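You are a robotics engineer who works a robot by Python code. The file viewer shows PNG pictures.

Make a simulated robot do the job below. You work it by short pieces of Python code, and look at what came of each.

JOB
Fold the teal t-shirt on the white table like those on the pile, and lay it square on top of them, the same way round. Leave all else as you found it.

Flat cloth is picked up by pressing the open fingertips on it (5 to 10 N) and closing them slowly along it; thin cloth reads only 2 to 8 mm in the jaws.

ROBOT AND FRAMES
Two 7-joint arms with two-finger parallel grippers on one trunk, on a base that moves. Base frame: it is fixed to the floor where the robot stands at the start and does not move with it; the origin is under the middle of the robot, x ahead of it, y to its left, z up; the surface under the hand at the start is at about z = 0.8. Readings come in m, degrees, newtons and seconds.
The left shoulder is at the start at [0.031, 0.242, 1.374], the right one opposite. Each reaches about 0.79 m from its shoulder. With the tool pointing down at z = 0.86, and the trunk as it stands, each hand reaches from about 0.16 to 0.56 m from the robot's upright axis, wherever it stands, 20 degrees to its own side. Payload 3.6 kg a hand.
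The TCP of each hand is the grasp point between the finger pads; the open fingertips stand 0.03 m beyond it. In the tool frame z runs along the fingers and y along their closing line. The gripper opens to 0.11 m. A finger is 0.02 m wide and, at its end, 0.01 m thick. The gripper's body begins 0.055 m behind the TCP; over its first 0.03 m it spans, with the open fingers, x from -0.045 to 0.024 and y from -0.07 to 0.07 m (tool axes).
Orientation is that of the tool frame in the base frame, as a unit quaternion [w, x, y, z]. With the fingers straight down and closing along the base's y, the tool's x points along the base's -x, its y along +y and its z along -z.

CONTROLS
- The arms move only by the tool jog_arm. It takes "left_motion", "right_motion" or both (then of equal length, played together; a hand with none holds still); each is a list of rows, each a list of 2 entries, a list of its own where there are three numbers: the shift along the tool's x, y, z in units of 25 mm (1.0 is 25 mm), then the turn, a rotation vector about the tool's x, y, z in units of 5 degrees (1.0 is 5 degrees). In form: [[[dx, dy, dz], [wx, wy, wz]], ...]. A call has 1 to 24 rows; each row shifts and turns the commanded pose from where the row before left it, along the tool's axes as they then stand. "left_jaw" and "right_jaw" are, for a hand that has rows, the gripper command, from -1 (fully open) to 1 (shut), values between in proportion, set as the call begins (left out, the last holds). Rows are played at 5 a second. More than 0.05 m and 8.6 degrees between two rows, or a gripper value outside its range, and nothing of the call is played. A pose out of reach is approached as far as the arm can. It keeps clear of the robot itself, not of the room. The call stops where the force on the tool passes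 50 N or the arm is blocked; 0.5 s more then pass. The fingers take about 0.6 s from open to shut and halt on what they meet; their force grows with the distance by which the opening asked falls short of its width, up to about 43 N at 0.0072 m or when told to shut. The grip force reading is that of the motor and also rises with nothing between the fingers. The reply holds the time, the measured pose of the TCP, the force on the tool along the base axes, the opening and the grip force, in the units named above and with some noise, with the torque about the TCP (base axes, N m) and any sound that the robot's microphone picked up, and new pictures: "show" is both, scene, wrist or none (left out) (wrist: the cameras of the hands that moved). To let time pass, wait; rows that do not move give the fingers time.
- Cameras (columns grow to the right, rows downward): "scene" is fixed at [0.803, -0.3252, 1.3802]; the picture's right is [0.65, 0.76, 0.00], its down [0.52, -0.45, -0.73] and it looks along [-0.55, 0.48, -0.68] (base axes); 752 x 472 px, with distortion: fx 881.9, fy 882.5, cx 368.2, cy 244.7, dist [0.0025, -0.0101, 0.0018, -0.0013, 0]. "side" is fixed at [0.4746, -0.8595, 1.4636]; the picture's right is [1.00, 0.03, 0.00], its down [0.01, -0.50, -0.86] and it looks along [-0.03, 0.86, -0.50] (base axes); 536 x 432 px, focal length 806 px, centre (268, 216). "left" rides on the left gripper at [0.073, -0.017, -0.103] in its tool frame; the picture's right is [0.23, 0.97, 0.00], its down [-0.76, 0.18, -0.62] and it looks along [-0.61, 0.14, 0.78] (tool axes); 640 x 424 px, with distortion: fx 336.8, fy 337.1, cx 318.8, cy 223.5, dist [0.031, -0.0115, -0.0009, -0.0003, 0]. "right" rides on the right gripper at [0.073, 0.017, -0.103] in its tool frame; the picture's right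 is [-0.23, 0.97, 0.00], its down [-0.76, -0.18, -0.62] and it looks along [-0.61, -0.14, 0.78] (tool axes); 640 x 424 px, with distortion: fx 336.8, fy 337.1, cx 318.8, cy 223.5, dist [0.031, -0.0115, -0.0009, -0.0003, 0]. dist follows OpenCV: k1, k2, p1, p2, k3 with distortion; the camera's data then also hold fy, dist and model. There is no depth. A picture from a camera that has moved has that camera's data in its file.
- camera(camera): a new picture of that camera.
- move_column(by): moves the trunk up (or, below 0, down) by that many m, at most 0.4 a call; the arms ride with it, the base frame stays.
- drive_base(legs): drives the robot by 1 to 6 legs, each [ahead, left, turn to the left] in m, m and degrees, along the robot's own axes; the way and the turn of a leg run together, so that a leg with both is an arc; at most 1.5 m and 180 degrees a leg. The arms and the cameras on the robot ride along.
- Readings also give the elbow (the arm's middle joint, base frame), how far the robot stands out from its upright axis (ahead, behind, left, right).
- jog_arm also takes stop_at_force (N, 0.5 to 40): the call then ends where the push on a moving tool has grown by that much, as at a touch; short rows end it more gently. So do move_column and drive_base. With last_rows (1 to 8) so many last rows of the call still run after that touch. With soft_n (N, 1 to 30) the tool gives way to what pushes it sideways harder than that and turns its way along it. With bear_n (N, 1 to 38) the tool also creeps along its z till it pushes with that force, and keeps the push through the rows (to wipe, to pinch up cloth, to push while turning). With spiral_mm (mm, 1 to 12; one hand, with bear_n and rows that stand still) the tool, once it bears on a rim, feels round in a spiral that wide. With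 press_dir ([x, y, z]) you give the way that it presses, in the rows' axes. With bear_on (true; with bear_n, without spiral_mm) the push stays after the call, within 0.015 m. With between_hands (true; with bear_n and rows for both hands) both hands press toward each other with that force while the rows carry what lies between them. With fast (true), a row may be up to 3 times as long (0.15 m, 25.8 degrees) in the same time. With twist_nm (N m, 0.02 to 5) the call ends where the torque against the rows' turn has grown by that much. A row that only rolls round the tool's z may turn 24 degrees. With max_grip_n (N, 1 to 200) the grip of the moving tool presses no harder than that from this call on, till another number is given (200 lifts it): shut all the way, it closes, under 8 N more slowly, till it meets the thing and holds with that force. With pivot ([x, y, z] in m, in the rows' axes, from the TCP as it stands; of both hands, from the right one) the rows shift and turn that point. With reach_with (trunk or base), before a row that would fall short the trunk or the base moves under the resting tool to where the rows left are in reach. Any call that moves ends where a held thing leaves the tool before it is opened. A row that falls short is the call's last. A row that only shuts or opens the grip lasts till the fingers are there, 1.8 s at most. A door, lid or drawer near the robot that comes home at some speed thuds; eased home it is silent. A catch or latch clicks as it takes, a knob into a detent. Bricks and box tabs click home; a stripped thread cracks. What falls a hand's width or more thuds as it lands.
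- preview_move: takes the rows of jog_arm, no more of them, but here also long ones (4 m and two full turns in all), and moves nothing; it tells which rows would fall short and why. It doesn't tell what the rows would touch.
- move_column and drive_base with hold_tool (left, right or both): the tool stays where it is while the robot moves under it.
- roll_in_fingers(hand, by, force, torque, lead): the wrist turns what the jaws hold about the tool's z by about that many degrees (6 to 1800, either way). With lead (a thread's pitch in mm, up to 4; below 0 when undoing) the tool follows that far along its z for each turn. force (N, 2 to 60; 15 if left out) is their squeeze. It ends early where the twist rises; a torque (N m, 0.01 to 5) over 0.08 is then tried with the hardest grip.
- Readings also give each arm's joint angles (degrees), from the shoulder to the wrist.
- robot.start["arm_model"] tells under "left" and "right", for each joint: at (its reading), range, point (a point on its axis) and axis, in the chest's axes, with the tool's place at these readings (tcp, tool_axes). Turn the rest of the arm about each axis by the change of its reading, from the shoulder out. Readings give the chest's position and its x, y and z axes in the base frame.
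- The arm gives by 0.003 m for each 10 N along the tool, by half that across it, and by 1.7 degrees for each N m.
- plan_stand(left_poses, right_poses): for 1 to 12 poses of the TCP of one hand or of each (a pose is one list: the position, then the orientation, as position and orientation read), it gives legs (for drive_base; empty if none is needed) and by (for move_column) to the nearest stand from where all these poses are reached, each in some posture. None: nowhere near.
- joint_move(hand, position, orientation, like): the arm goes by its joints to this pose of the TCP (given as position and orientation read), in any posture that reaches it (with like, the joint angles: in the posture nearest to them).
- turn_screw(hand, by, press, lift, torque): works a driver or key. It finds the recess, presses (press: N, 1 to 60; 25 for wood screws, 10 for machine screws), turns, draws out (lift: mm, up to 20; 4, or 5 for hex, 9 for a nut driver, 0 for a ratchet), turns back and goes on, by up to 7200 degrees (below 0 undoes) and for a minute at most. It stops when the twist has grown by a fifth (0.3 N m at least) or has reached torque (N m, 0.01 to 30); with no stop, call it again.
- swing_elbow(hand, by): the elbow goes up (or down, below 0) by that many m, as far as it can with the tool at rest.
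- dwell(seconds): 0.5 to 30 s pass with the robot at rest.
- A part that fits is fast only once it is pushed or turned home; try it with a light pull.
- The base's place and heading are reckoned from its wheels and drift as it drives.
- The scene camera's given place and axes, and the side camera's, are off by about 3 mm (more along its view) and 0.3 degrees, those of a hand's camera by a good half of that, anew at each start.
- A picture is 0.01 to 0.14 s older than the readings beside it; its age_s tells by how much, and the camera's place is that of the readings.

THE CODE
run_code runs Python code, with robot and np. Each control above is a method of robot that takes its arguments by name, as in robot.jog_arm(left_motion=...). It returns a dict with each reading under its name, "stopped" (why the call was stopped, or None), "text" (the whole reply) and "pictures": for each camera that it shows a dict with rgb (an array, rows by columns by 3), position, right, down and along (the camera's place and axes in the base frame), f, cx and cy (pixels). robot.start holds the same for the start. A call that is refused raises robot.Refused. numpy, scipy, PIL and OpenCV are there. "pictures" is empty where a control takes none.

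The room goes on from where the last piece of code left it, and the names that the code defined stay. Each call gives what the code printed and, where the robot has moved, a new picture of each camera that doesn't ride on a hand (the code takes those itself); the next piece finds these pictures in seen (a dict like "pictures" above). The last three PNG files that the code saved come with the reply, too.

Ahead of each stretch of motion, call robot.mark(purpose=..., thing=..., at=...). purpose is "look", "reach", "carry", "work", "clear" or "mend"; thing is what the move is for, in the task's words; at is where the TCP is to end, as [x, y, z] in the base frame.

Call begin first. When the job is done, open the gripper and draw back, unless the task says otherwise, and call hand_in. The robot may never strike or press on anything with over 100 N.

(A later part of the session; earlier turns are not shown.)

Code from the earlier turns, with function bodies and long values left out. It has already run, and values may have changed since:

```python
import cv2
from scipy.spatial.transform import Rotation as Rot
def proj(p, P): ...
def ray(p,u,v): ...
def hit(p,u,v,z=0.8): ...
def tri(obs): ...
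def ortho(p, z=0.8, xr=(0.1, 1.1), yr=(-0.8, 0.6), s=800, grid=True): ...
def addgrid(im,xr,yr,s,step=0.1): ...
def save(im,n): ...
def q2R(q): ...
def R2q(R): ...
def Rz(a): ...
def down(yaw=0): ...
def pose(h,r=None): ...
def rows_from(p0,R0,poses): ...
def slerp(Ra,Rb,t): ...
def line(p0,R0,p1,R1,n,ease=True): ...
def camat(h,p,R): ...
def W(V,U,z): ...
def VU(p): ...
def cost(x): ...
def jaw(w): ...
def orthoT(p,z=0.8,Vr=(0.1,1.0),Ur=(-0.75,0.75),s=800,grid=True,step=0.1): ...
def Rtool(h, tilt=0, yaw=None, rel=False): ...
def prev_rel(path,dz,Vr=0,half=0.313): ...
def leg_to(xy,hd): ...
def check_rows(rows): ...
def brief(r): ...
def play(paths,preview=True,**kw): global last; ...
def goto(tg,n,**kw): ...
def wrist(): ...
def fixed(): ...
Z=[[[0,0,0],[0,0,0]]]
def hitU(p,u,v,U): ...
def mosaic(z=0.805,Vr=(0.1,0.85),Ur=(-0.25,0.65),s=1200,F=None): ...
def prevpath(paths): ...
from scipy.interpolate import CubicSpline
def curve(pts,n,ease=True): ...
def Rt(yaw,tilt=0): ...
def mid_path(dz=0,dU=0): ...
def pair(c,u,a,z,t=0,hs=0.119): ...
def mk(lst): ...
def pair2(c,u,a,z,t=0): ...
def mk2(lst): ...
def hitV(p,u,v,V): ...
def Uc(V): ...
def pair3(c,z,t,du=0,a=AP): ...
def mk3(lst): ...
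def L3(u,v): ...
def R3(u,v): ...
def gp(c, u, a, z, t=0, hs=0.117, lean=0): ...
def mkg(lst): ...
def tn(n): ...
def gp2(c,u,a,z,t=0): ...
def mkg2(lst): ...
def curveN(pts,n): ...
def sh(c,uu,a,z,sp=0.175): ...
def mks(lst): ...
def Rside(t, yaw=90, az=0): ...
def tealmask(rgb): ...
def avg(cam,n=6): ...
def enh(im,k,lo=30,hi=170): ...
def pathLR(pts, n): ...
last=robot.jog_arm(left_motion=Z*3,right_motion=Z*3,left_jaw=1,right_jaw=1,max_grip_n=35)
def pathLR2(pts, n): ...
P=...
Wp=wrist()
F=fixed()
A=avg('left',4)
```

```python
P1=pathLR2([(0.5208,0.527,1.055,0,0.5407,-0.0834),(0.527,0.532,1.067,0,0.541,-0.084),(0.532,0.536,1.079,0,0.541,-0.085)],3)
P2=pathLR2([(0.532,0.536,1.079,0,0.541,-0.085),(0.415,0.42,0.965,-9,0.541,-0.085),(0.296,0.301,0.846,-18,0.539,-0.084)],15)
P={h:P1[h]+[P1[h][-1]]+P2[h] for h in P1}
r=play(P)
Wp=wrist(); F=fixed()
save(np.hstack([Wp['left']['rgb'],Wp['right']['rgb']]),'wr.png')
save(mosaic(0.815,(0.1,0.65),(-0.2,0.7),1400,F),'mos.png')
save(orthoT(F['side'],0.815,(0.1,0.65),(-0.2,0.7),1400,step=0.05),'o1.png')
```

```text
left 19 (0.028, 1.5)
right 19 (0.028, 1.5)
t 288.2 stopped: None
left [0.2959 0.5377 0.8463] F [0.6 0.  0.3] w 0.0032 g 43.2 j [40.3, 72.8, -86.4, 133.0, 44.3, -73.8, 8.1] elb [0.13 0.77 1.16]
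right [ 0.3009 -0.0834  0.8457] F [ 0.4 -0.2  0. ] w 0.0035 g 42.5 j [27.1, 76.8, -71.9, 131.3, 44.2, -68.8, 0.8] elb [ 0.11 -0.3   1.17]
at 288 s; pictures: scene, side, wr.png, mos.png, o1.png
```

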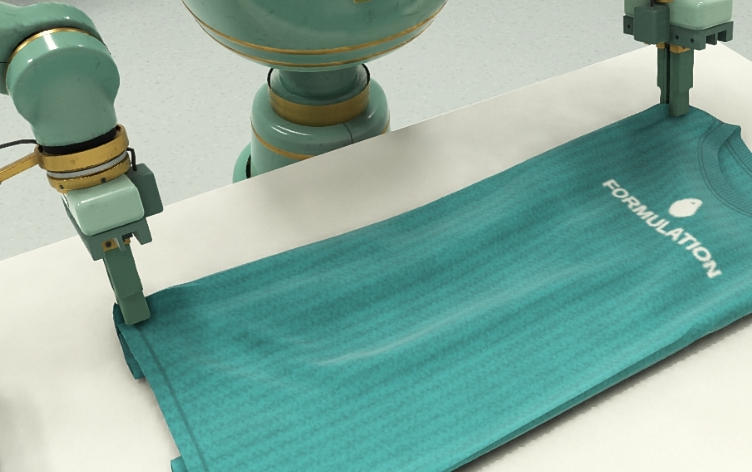

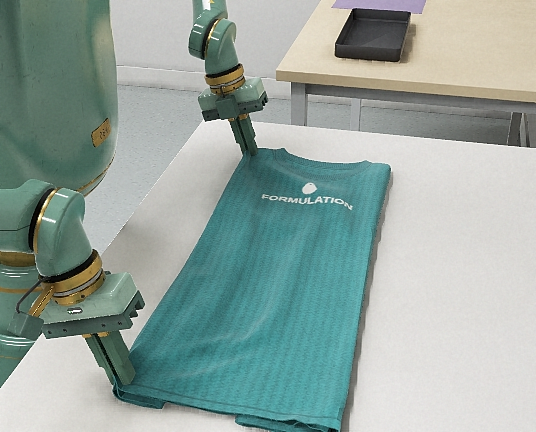

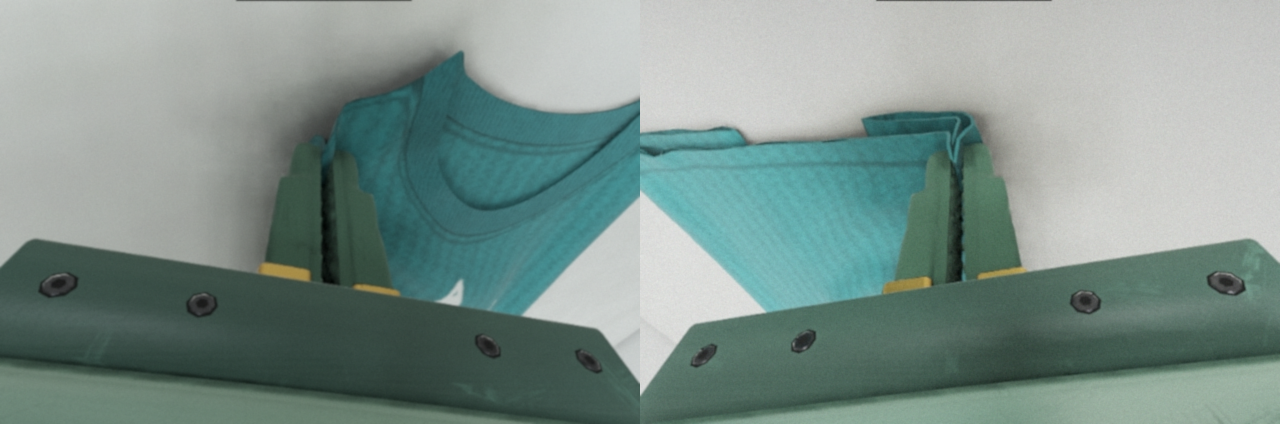

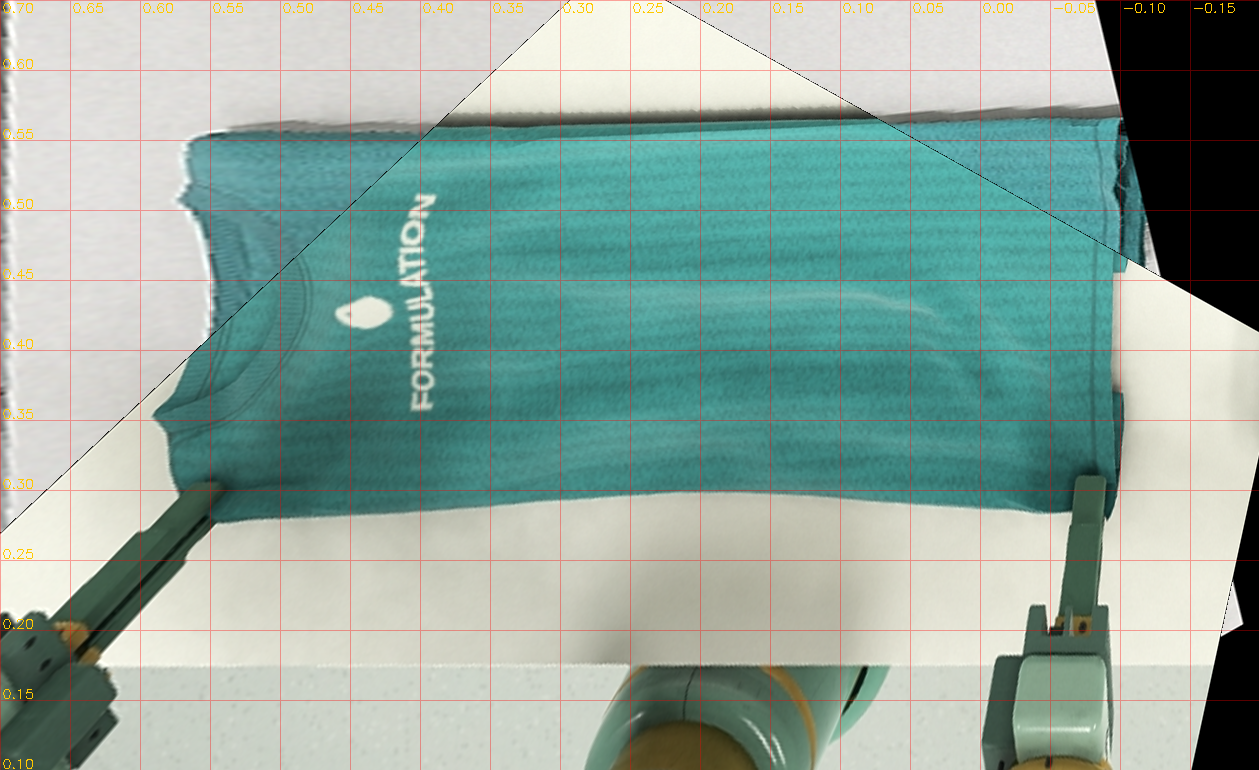

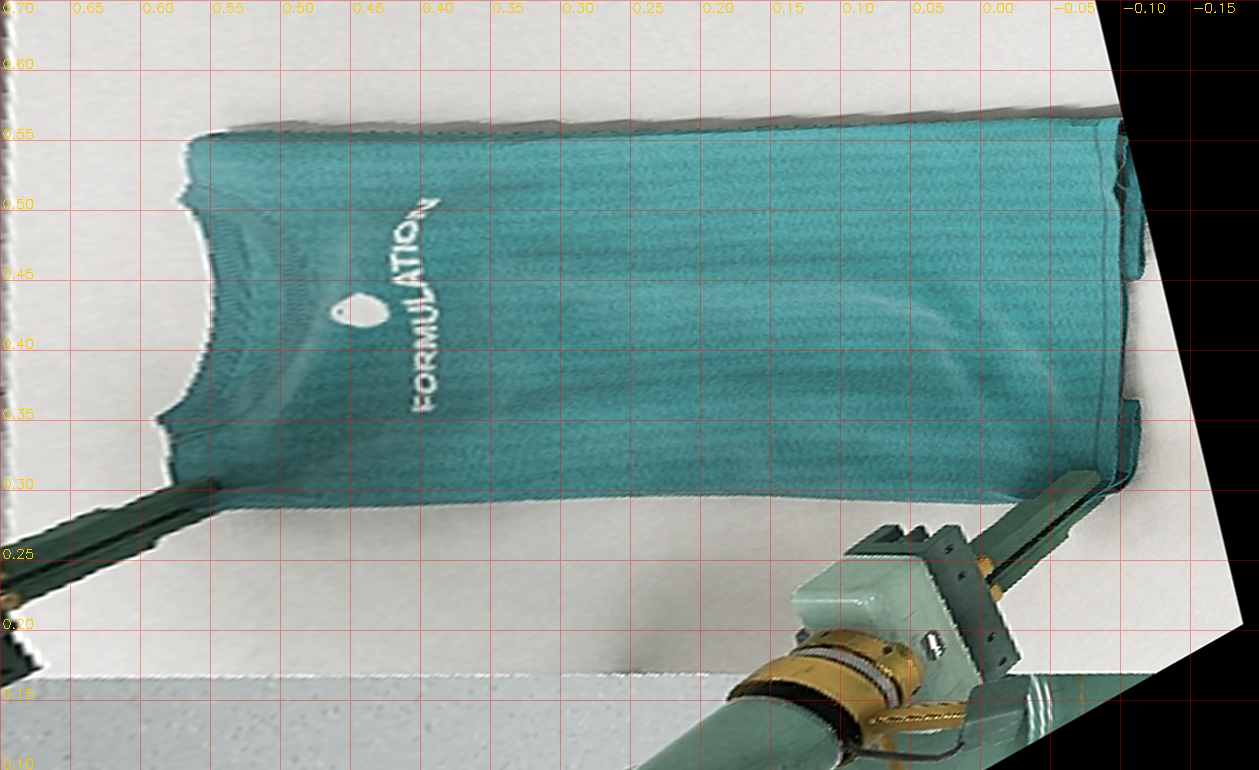

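```python
pl,Rl=pose('left'); pr,Rr=pose('right')
def topinch(c,u_,hs,lean,zh=0.895):
    (pL,RL),(pR,RR)=gp(c,u_,0,zh,0,hs,lean)
    out={}
    for h,(p0,R0),(p1,R1) in (('left',(pl,Rl),(pL,RL)),('right',(pr,Rr),(pR,RR))):
        v0=VU(p0); v1=VU(p1)
        Ra=Rtool(h,-10)
        up=[(W(v0[0]-0.003,v0[1],0.856),Rtool(h,-16)),(W(v0[0]-0.004,v0[1],0.875),Rtool(h,-13)),(W(v0[0],v0[1],0.895),Ra)]
        m=0.5*(v0+v1); m[2]=0.925
        cv=curve([VU(up[-1][0]),m,v1],16)
        out[h]=[(p0,R0)]*3+up+[(W(*cv[i]),slerp(Ra,R1,t)) for i,t in enumerate(tn(16))]
    return out
for hs,lean in [(0.061,0),(0.061,5),(0.064,0),(0.064,4)]:
    P=topinch(0.4225,0.215,hs,lean)
    Q=mkg([(0.4225,0.215,0,0.835,0,hs,lean)])
    print(hs,lean,[check_rows(rows_from(*pose(h),P[h])) for h in P],prevpath({h:P[h]+Q[h] for h in P})[:400])
```

```text
0.061 0 [(0.026, 7.2), (0.028, 7.2)] every row is in reach
0.061 5 [(0.026, 7.2), (0.028, 7.3)] every row is in reach
0.064 0 [(0.026, 7.2), (0.028, 7.2)] every row is in reach
0.064 4 [(0.026, 7.2), (0.028, 7.3)] every row is in reach
at 288 s; pictures: scene, side
```

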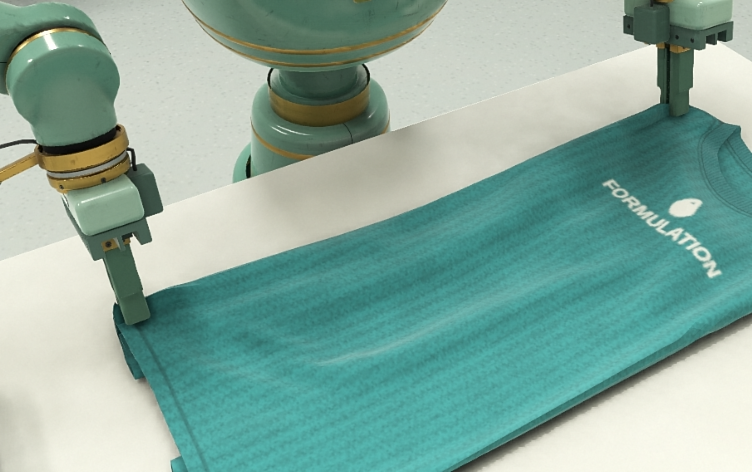

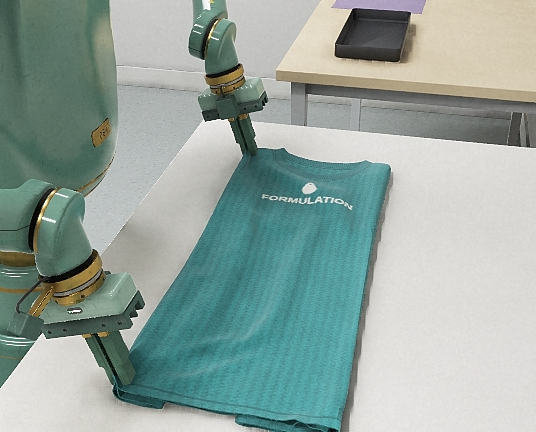

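```python
robot.mark(purpose="clear",thing="teal t-shirt",at=W(0.296,0.538,0.895).tolist())
P=topinch(0.4225,0.215,0.062,0)
r=play({h:P[h][:6] for h in P},left_jaw=jaw(0.028),right_jaw=jaw(0.028))
Wp=wrist(); F={'scene':avg('scene',3),'side':avg('side',3)}
save(np.hstack([Wp['left']['rgb'],Wp['right']['rgb']]),'wr.png')
save(mosaic(0.815,(0.2,0.65),(-0.2,0.7),1500,F),'mos.png')
a=orthoT(Wp['left'],0.815,(0.25,0.6),(0.42,0.64),2600,step=0.02); b=orthoT(Wp['right'],0.812,(0.25,0.6),(-0.16,0.06),2600,step=0.02)
save(np.hstack([a,b]),'o1.png')
```

```text
left 6 (0.02, 3.0)
right 6 (0.02, 3.0)
t 290.3 stopped: None
left [0.2951 0.5378 0.895 ] F [ 0.3  0.1 -0.3] w 0.0284 g 0.0 j [47.9, 75.6, -82.6, 138.1, 66.3, -83.3, 4.0] elb [0.13 0.78 1.18]
right [ 0.3008 -0.0834  0.8952] F [ 0.1 -0.3 -0.1] w 0.0284 g 0.0 j [34.7, 80.4, -67.9, 135.8, 68.0, -78.0, -4.6] elb [ 0.11 -0.3   1.19]
at 290 s; pictures: scene, side, wr.png, mos.png, o1.png
```

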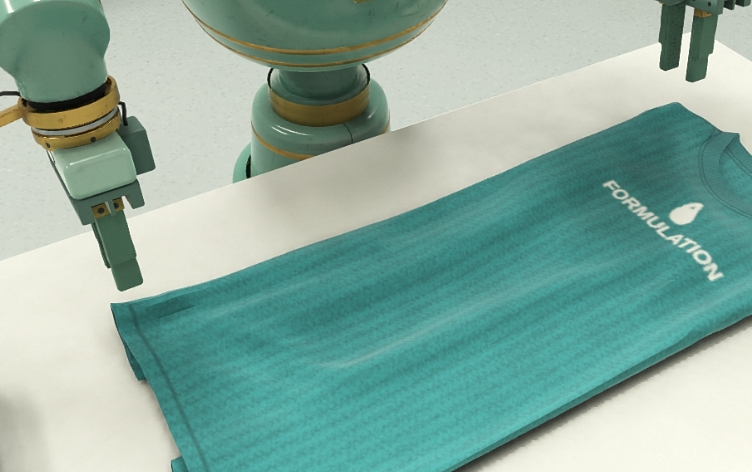

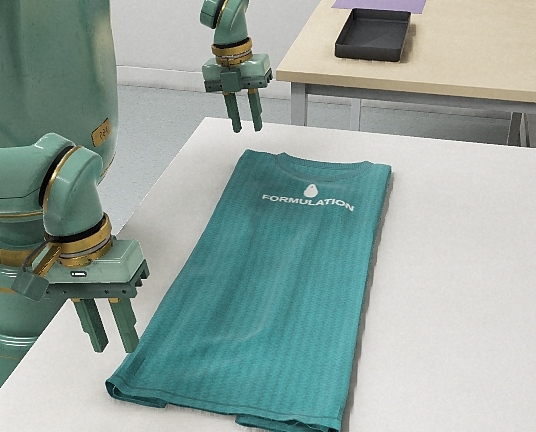

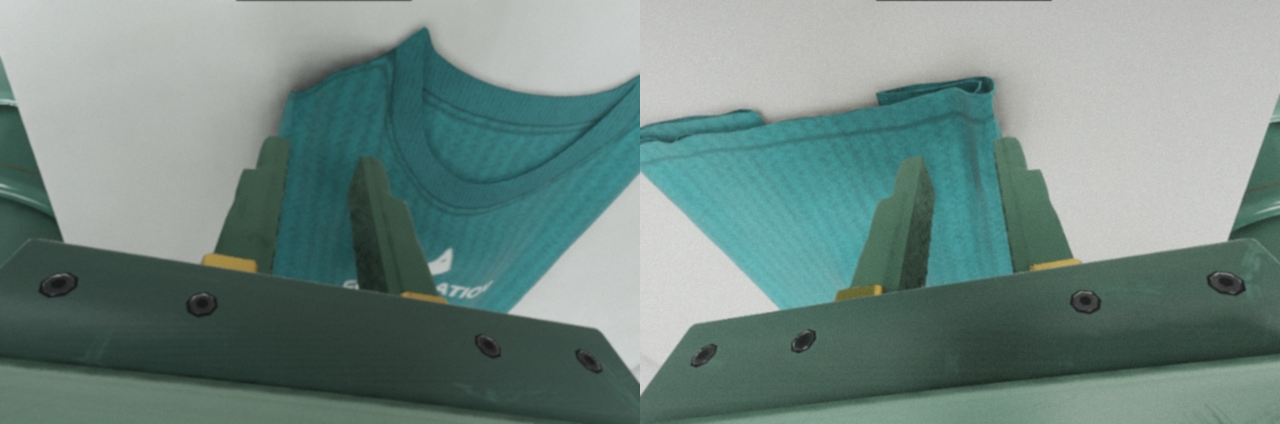

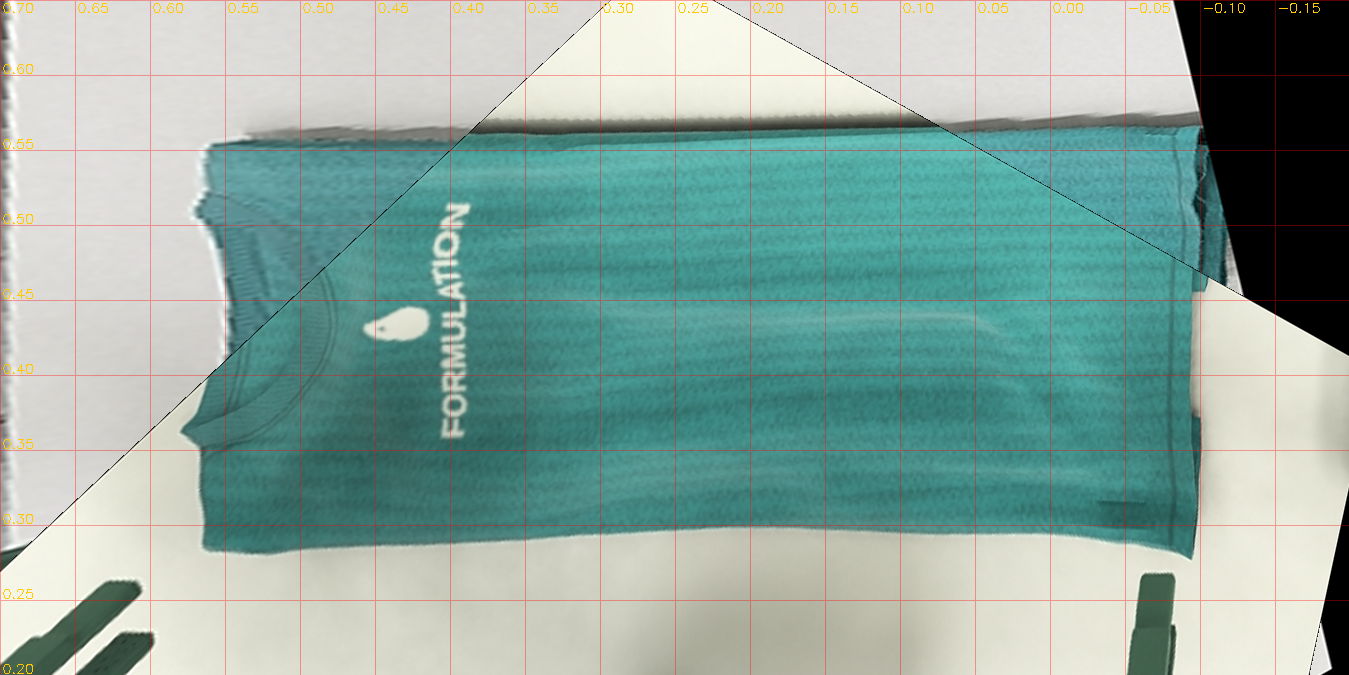

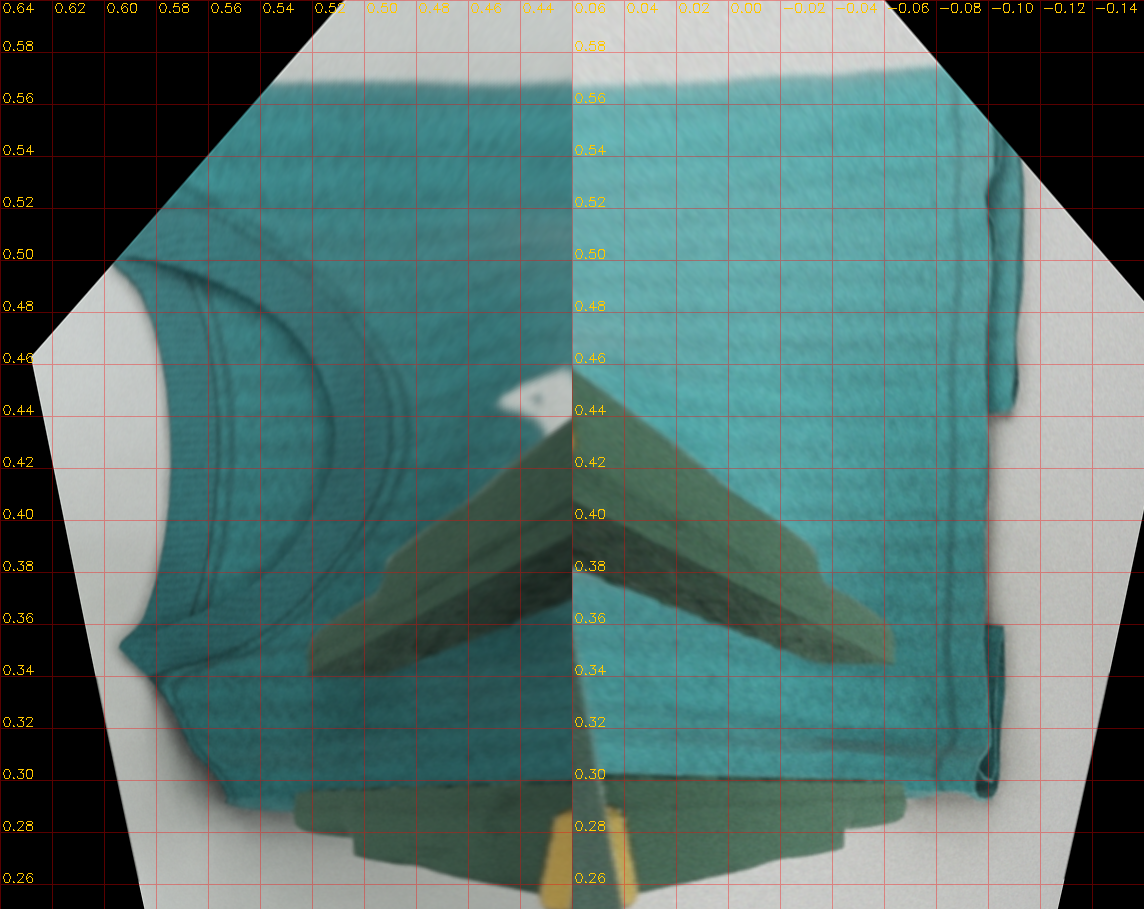

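```python
HS2=0.0665; C2=0.4235; U2=0.227; A2=0.8
robot.mark(purpose="reach",thing="teal t-shirt (half-fold line)",at=W(C2-HS2,U2,0.835).tolist())
(pL,RL),(pR,RR)=gp(C2,U2,A2,0.85,0,HS2,0)
P={}
for h,(p1,R1) in (('left',(pL,RL)),('right',(pR,RR))):
    p0,R0=pose(h); v0=VU(p0); v1=VU(p1)
    m=0.5*(v0+v1); m[2]=0.915; m2=0.07*v0+0.93*v1; m2[2]=0.885
    cv=curve([v0,m,m2,v1],19); ts=np.r_[tn(16),1,1,1]
    P[h]=[(W(*cv[i]),slerp(R0,R1,t)) for i,t in enumerate(ts)]
r=play(P,left_jaw=jaw(0.06),right_jaw=jaw(0.06))
Wp=wrist(); F=fixed()
save(np.hstack([Wp['left']['rgb'],Wp['right']['rgb']]),'wr.png')
```

```text
left 19 (0.025, 7.3)
right 19 (0.028, 7.3)
t 294.6 stopped: None
left [0.3574 0.2262 0.8525] F [ 0.4  0.3 -0.2] w 0.0603 g 0.0 j [58.3, 10.4, -88.1, 95.8, 87.7, -107.4, 120.1] elb [0.31 0.51 1.07]
right [0.489  0.2284 0.8481] F [ 0.1 -0.2  0.1] w 0.0603 g 0.0 j [59.6, 5.8, -74.7, 67.8, 85.7, -104.1, -89.4] elb [ 0.32 -0.    1.08]
at 295 s; pictures: scene, side, wr.png
```

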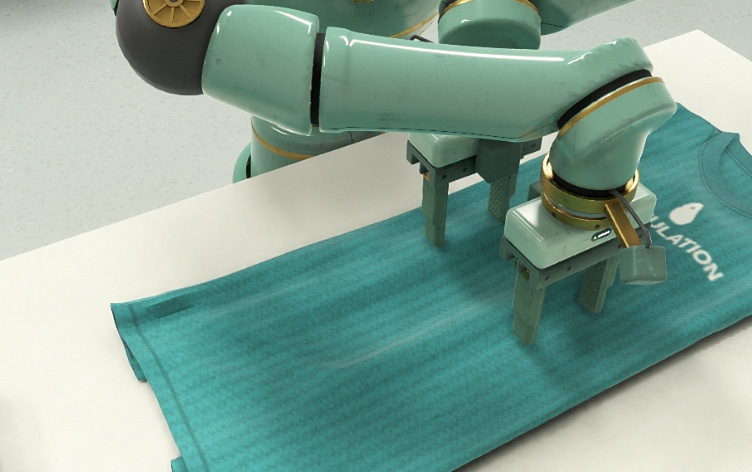

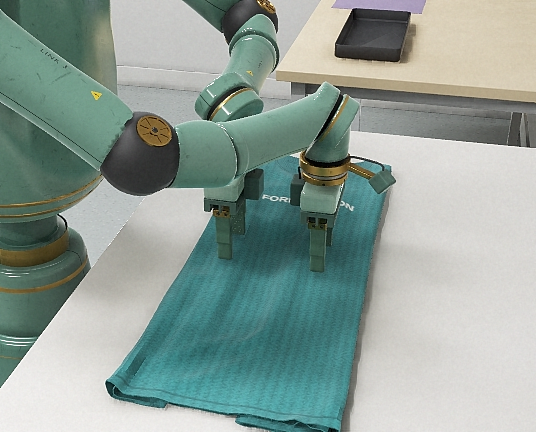

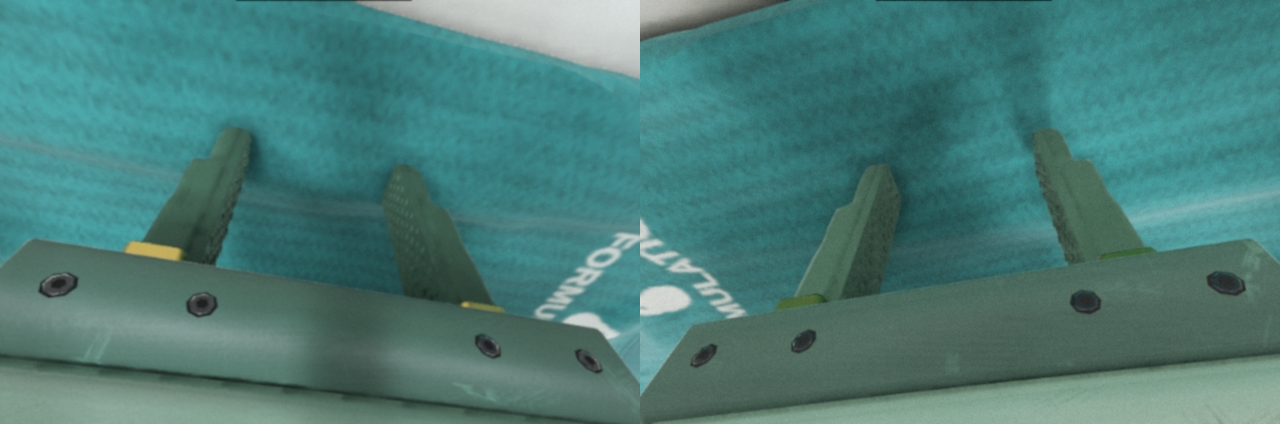

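```python
r=play(mkg([(C2,U2,A2,0.843,0,HS2,0),(C2,U2,A2,0.84,0,HS2,0)]),stop_at_force=6)
last=robot.jog_arm(left_motion=Z*6,right_motion=Z*6,bear_n=7); brief(last)
last=robot.jog_arm(left_motion=Z*6,right_motion=Z*6,bear_n=7,left_jaw=1,right_jaw=1,max_grip_n=7.5); brief(last)
last=robot.jog_arm(left_motion=Z*4,right_motion=Z*4,left_jaw=1,right_jaw=1,max_grip_n=35); brief(last)
Wp=wrist(); F=fixed()
save(np.hstack([Wp['left']['rgb'],Wp['right']['rgb']]),'wr.png')
save(mosaic(0.815,(0.2,0.65),(-0.2,0.7),1500,F),'mos.png')
```

```text
left 2 (0.01, 0.3)
right 2 (0.005, 0.4)
t 295.5 stopped: None
left [0.3575 0.2259 0.8392] F [0.2 0.4 0.3] w 0.0603 g 0.0 j [56.9, 10.1, -88.4, 94.0, 85.5, -105.7, 118.2] elb [0.31 0.51 1.06]
right [0.4903 0.2278 0.8399] F [-0.1 -0.2 -0.1] w 0.0603 g 0.1 j [58.9, 5.7, -74.7, 66.8, 84.3, -102.1, -91.1] elb [ 0.32 -0.    1.07]
t 296.9 stopped: None
left [0.3576 0.2259 0.8353] F [-0.   0.7  6.3] w 0.0603 g 0.1 j [56.5, 9.9, -88.6, 93.3, 84.5, -105.2, 117.7] elb [0.3  0.51 1.06]
right [0.49   0.2277 0.8348] F [ 0.3 -0.   6.5] w 0.0603 g 0.1 j [58.5, 5.3, -74.8, 65.7, 83.3, -101.1, -92.1] elb [ 0.32 -0.    1.07]
t 302.2 stopped: None
left [0.3566 0.2253 0.8348] F [1.3 0.2 8. ] w 0.0078 g 10.5 j [56.4, 9.8, -88.8, 93.6, 84.0, -105.1, 118.1] elb [0.3  0.51 1.06]
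right [0.4906 0.2281 0.8351] F [0.  0.3 7.3] w 0.0093 g 7.2 j [58.5, 5.2, -74.6, 65.4, 83.5, -101.0, -92.5] elb [0.32 0.   1.07]
t 303.3 stopped: None
left [0.3569 0.2251 0.8349] F [-0.3  1.   6.2] w 0.0061 g 39.6 j [56.5, 9.7, -88.7, 93.3, 84.4, -105.3, 118.1] elb [0.3  0.51 1.06]
right [0.4906 0.2284 0.8348] F [0.5 0.2 7.1] w 0.0064 g 35.7 j [58.6, 4.9, -74.7, 65.1, 83.5, -101.3, -92.3] elb [0.32 0.   1.07]
at 303 s; pictures: scene, side, wr.png, mos.png
```

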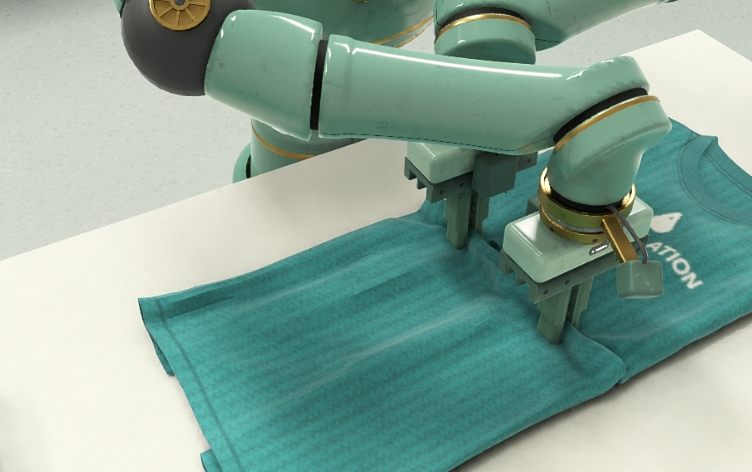

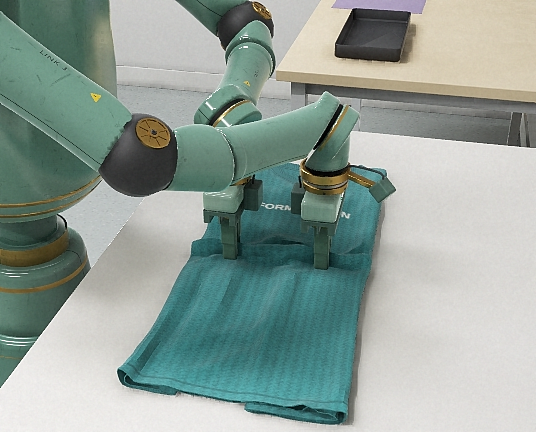

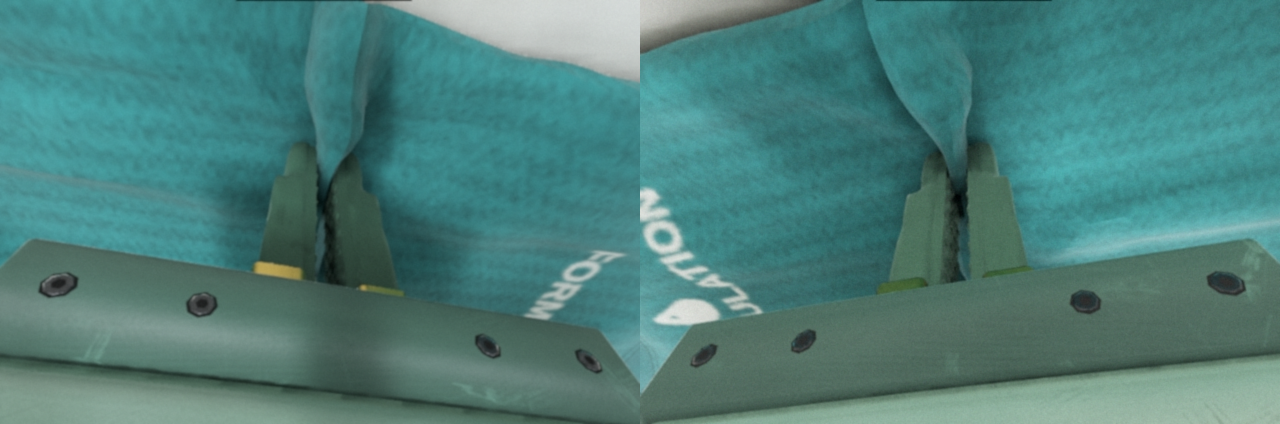

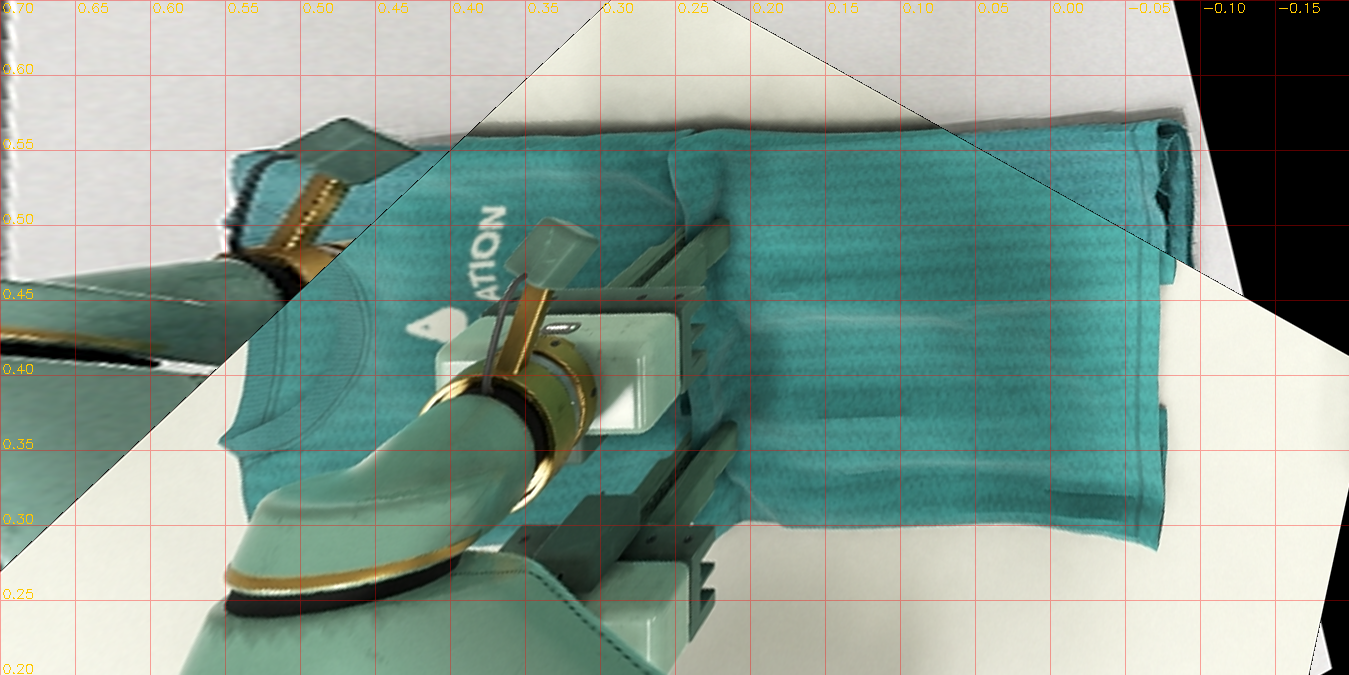

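```python
robot.mark(purpose="work",thing="teal t-shirt (fold in half by lifting its middle)",at=W(0.40,0.227,1.235).tolist())
last=robot.move_column(by=0.118); brief(last); print(last['chest position'])
pl,Rl=pose('left'); pr,Rr=pose('right'); z0=(pl[2]+pr[2])/2
ur=VU([*last['robot x, y, heading'][:2],0])[1]; print(ur)
def seq(pts,n): 
    return [(x[0],x[1],x[2],x[3],x[4],HS2,0) for x in curveN(pts,n)]
for dv in (0.0,0.02,0.04):
    S1=seq([(C2,U2,A2,z0,0),(C2+dv*0.5,U2,A2,1.09,0),(C2+dv,U2,A2,1.225,0)],12)
    print(dv,prevpath(mkg(S1))[:300])
F=fixed()
```

```text
t 305.2 stopped: None
left [0.3573 0.2258 0.9489] F [ 0.2 -0.2 -0.5] w 0.0061 g 39.5 j [56.6, 8.9, -91.4, 88.4, 85.6, -99.6, 113.5] elb [0.29 0.5  1.19]
right [0.4907 0.2277 0.9494] F [ 0.  -0.1 -0.4] w 0.0064 g 34.9 j [52.8, 1.0, -66.4, 57.2, 77.7, -101.9, -99.2] elb [0.29 0.02 1.19]
[0.0685, 0.2321, 1.374]
0.24391164143294664
0.0 every row is in reach
0.02 every row is in reach
0.04 every row is in reach
at 306 s; pictures: scene, side
```

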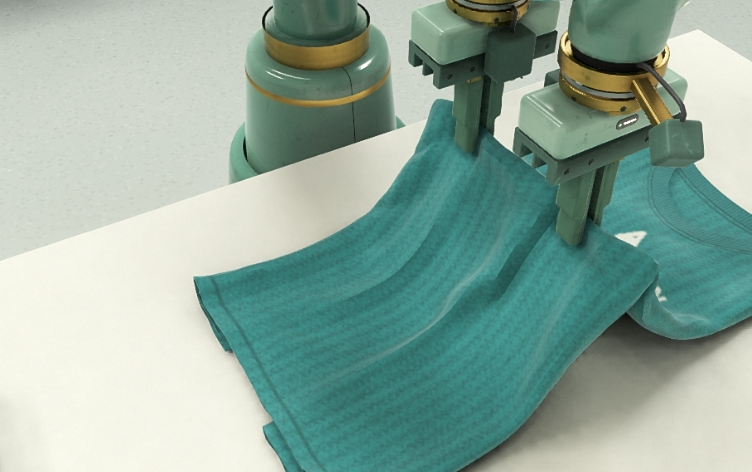

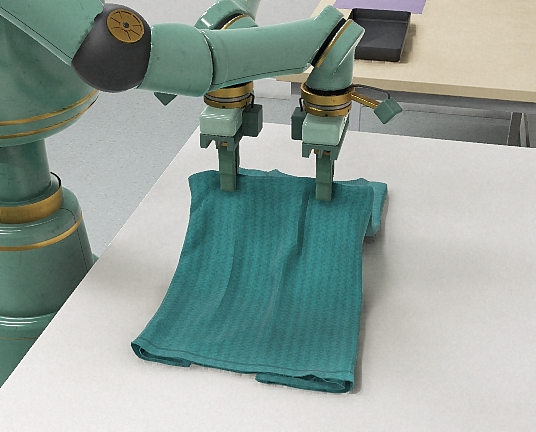

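```python
S1=seq([(C2,U2,A2,z0,0),(C2+0.005,U2,A2,1.09,0),(C2+0.015,U2,A2,1.23,0)],14)
S2=seq([(C2+0.015,U2,A2,1.23,0),(0.47,0.236,-45,1.232,-4),(0.52,ur,-91.6,1.232,-12)],10)
print(prevpath(mkg(S1+S2))[:300])
r=play(mkg(S1))
Wp=wrist(); F={'scene':avg('scene',2),'side':avg('side',2)}
save(np.hstack([Wp['left']['rgb'],Wp['right']['rgb']]),'wr.png')
save(cv2.resize(F['side']['rgb'][0:300,150:400],None,fx=3.5,fy=3.5,interpolation=cv2.INTER_CUBIC),'sd.png')
```

```text
every row is in reach
left 14 (0.026, 0.2)
right 14 (0.026, 0.4)
t 308.8 stopped: None
left [0.3717 0.2272 1.2317] F [ 0.3  0.1 -0.7] w 0.0061 g 39.5 j [93.5, 10.9, -82.7, 102.4, 133.6, -119.3, 132.9] elb [0.35 0.51 1.38]
right [0.5051 0.2291 1.2307] F [-0.  -0.3 -0.9] w 0.0064 g 35.0 j [83.4, 5.3, -66.5, 71.7, 127.4, -139.2, -65.3] elb [ 0.35 -0.    1.34]
at 310 s; pictures: scene, side, wr.png, sd.png
```

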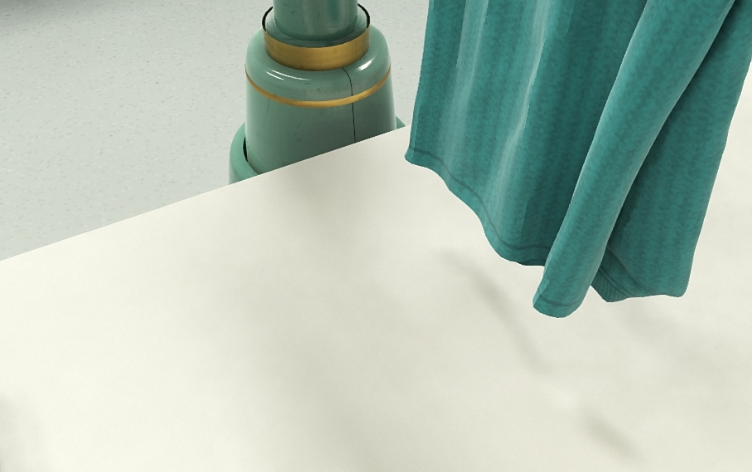

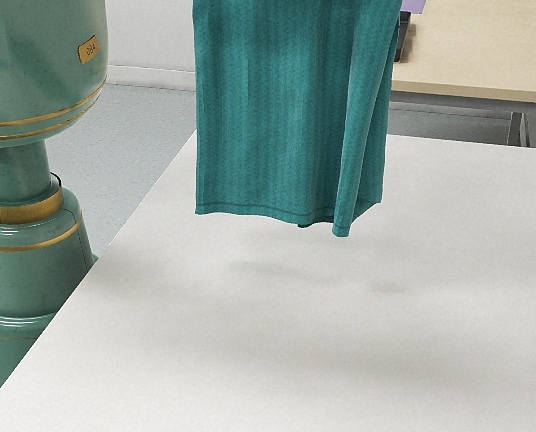

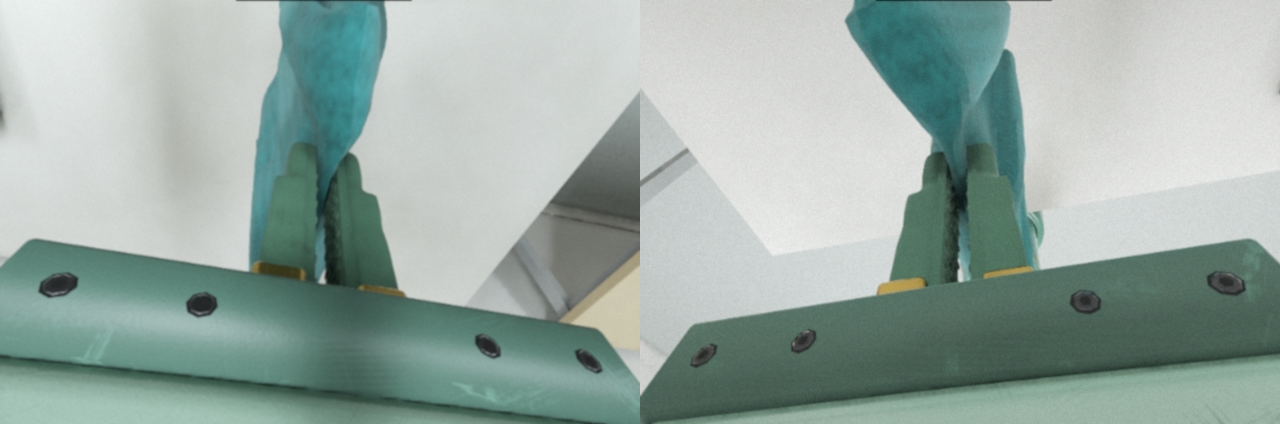

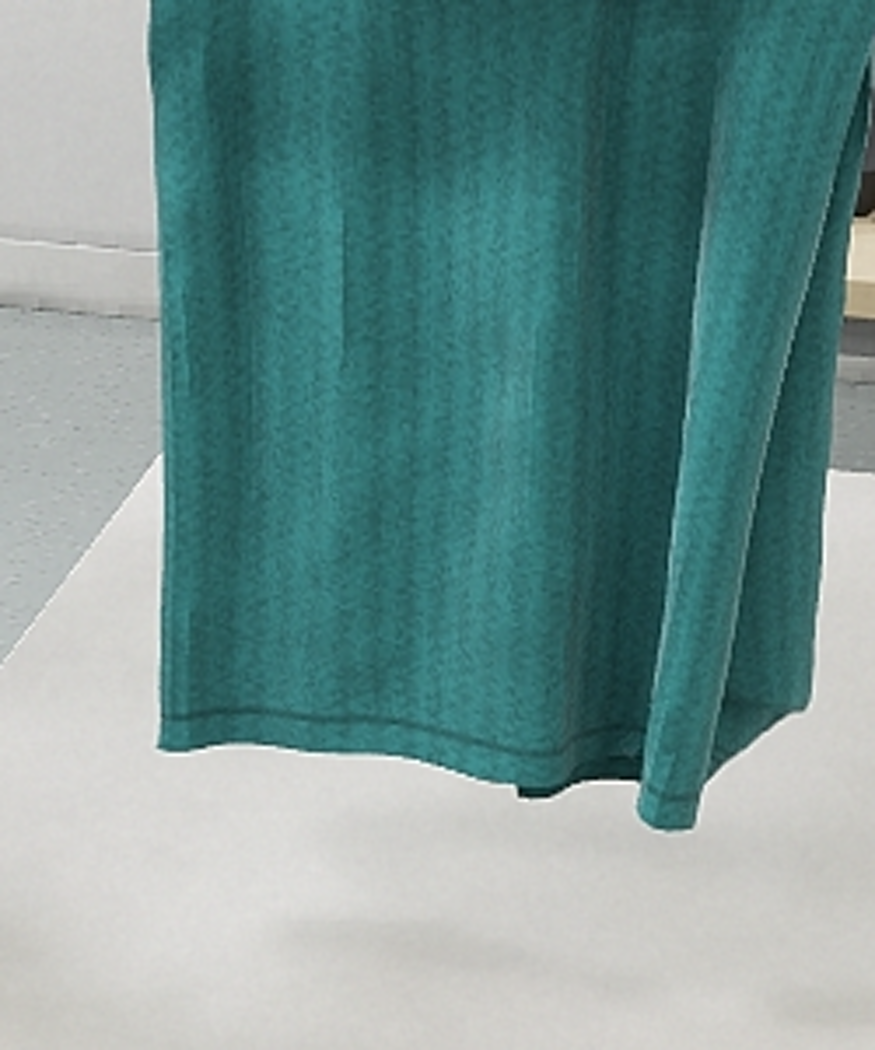

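```python
B=F['side']; C=F['scene']
save(cv2.resize(C['rgb'][0:340,380:752],None,fx=3,fy=3,interpolation=cv2.INTER_CUBIC),'c.png')
for nm,obs in {'hem near':[(B,196,213),(C,406,160)],'hem far a':[(B,333,234),(C,533,305)],'hem far b':[(B,348,236),(C,568,316)],'shoulder far':[(B,381,203),(C,686,293)],'collar tip far':[(B,301,227),(C,607,301)],'hem mid':[(B,310,224),(C,505,258)],'hem mid2':[(B,262,216),(C,478,215)]}.items():
    X,e=tri(obs); print(nm,np.round(VU(X),3),e)
print(hitU(B,193,5,0.227),hitU(B,402,12,0.227))
```

```text
hem near [0.315 0.183 0.896] [array([0.5, 0.9]), array([ 0. , -1.5])]
hem far a [0.511 0.178 0.892] [array([0.9, 1.2]), array([-0.1, -2.6])]
hem far b [0.528 0.201 0.879] [array([-0.1, -0.2]), array([0. , 0.4])]
shoulder far [0.562 0.286 0.891] [array([-0.6, -1. ]), array([0.1, 2.3])]
collar tip far [0.452 0.321 0.794] [array([ 7.9, 10.1]), array([ -2.6, -21.5])]
hem mid [0.478 0.174 0.909] [array([-0.8, -1.3]), array([0. , 2.7])]
hem mid2 [0.407 0.199 0.894] [array([0.7, 1.2]), array([-0. , -2.2])]
[0.30993119 0.227      1.1779264 ] [0.57379467 0.227      1.18651021]
at 310 s; pictures: c.png
```

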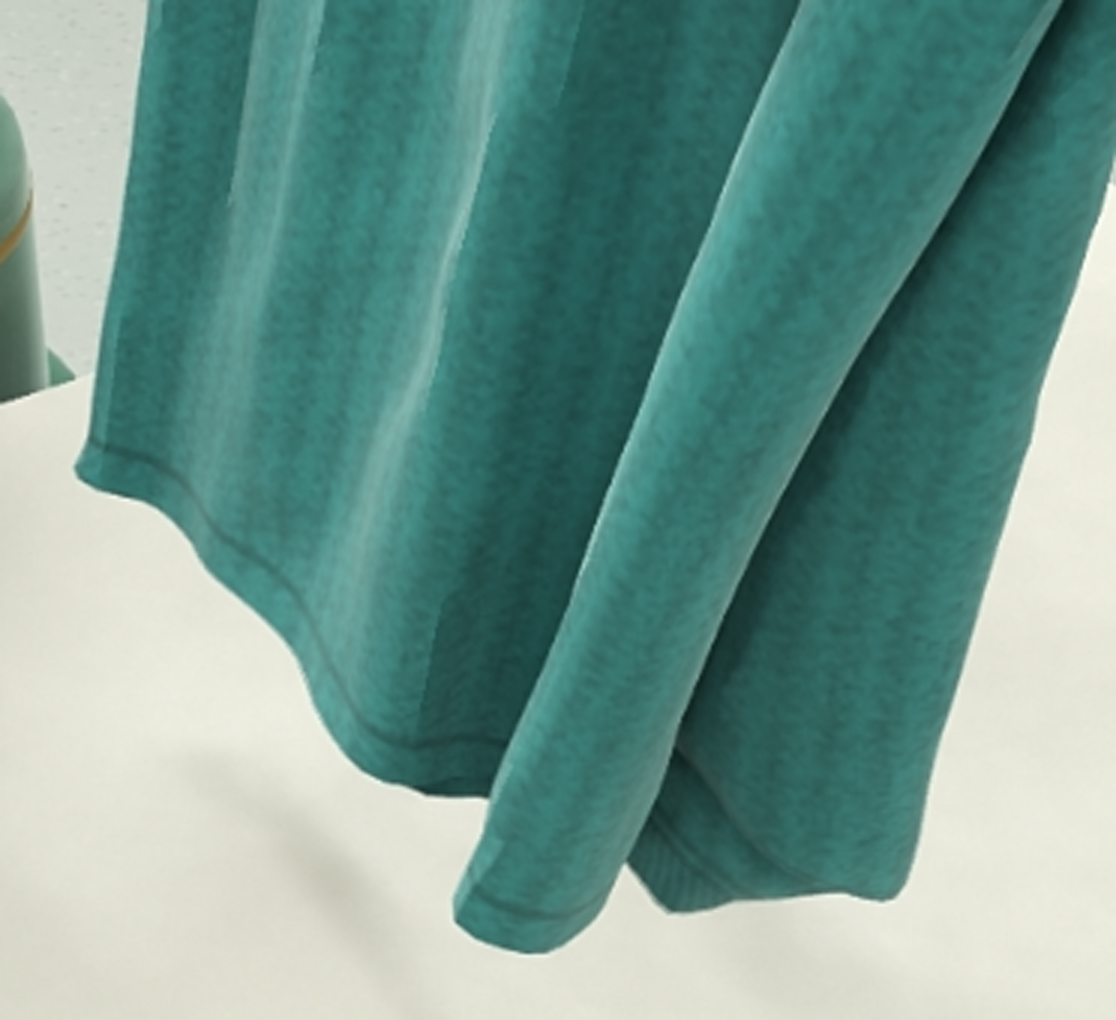

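```python
def gpr(c,u_,a,z,t,roll,hs=None):
    # roll>0: the right (far) hand goes down; rigid roll of the pair about the closing axis through the middle of the fingertips
    hs=hs or HS2
    (pL,RL),(pR,RR)=gp(c,u_,a,z,t,hs,0)
    mid=(pL+pR)/2; d=(pR-pL)/np.linalg.norm(pR-pL); zt=RL.apply([0,0,1])
    ax=np.cross(d,zt); ax/=np.linalg.norm(ax)
    Q=Rot.from_rotvec(ax*np.radians(roll))
    return (mid+Q.apply(pL-mid),Q*RL),(mid+Q.apply(pR-mid),Q*RR)
def mkr(lst):
    ps=[gpr(*x) for x in lst]; return {'left':[p[0] for p in ps],'right':[p[1] for p in ps]}
P=mkr([(C2+0.015,U2,A2,1.231,0,7*t) for t in tn(5)])
print(VU(P['left'][-1][0]),VU(P['right'][-1][0]))
r=play(P)
def hangshot():
    global B,C
    B=avg('side',2); C=avg('scene',2)
    save(np.hstack([cv2.resize(B['rgb'][0:270,160:420],None,fx=3,fy=3,interpolation=cv2.INTER_CUBIC),cv2.resize(C['rgb'][0:360,380:752],(837,810),interpolation=cv2.INTER_CUBIC)]),'c.png')
hangshot()
```

```text
[0.37250211 0.22607844 1.23910431] [0.50449789 0.22792156 1.22289569]
left 5 (0.002, 1.8)
right 5 (0.002, 1.8)
t 311.6 stopped: None
left [0.3724 0.2254 1.2385] F [ 0.1 -0.2 -0.9] w 0.0061 g 39.2 j [94.7, 9.7, -83.2, 96.4, 141.7, -120.5, 129.9] elb [0.35 0.51 1.39]
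right [0.5048 0.2279 1.2226] F [-0.1 -0.1 -0.6] w 0.0064 g 34.3 j [84.3, 3.5, -68.0, 64.1, 134.2, -141.2, -67.0] elb [0.35 0.01 1.34]
at 312 s; pictures: scene, side, c.png
```

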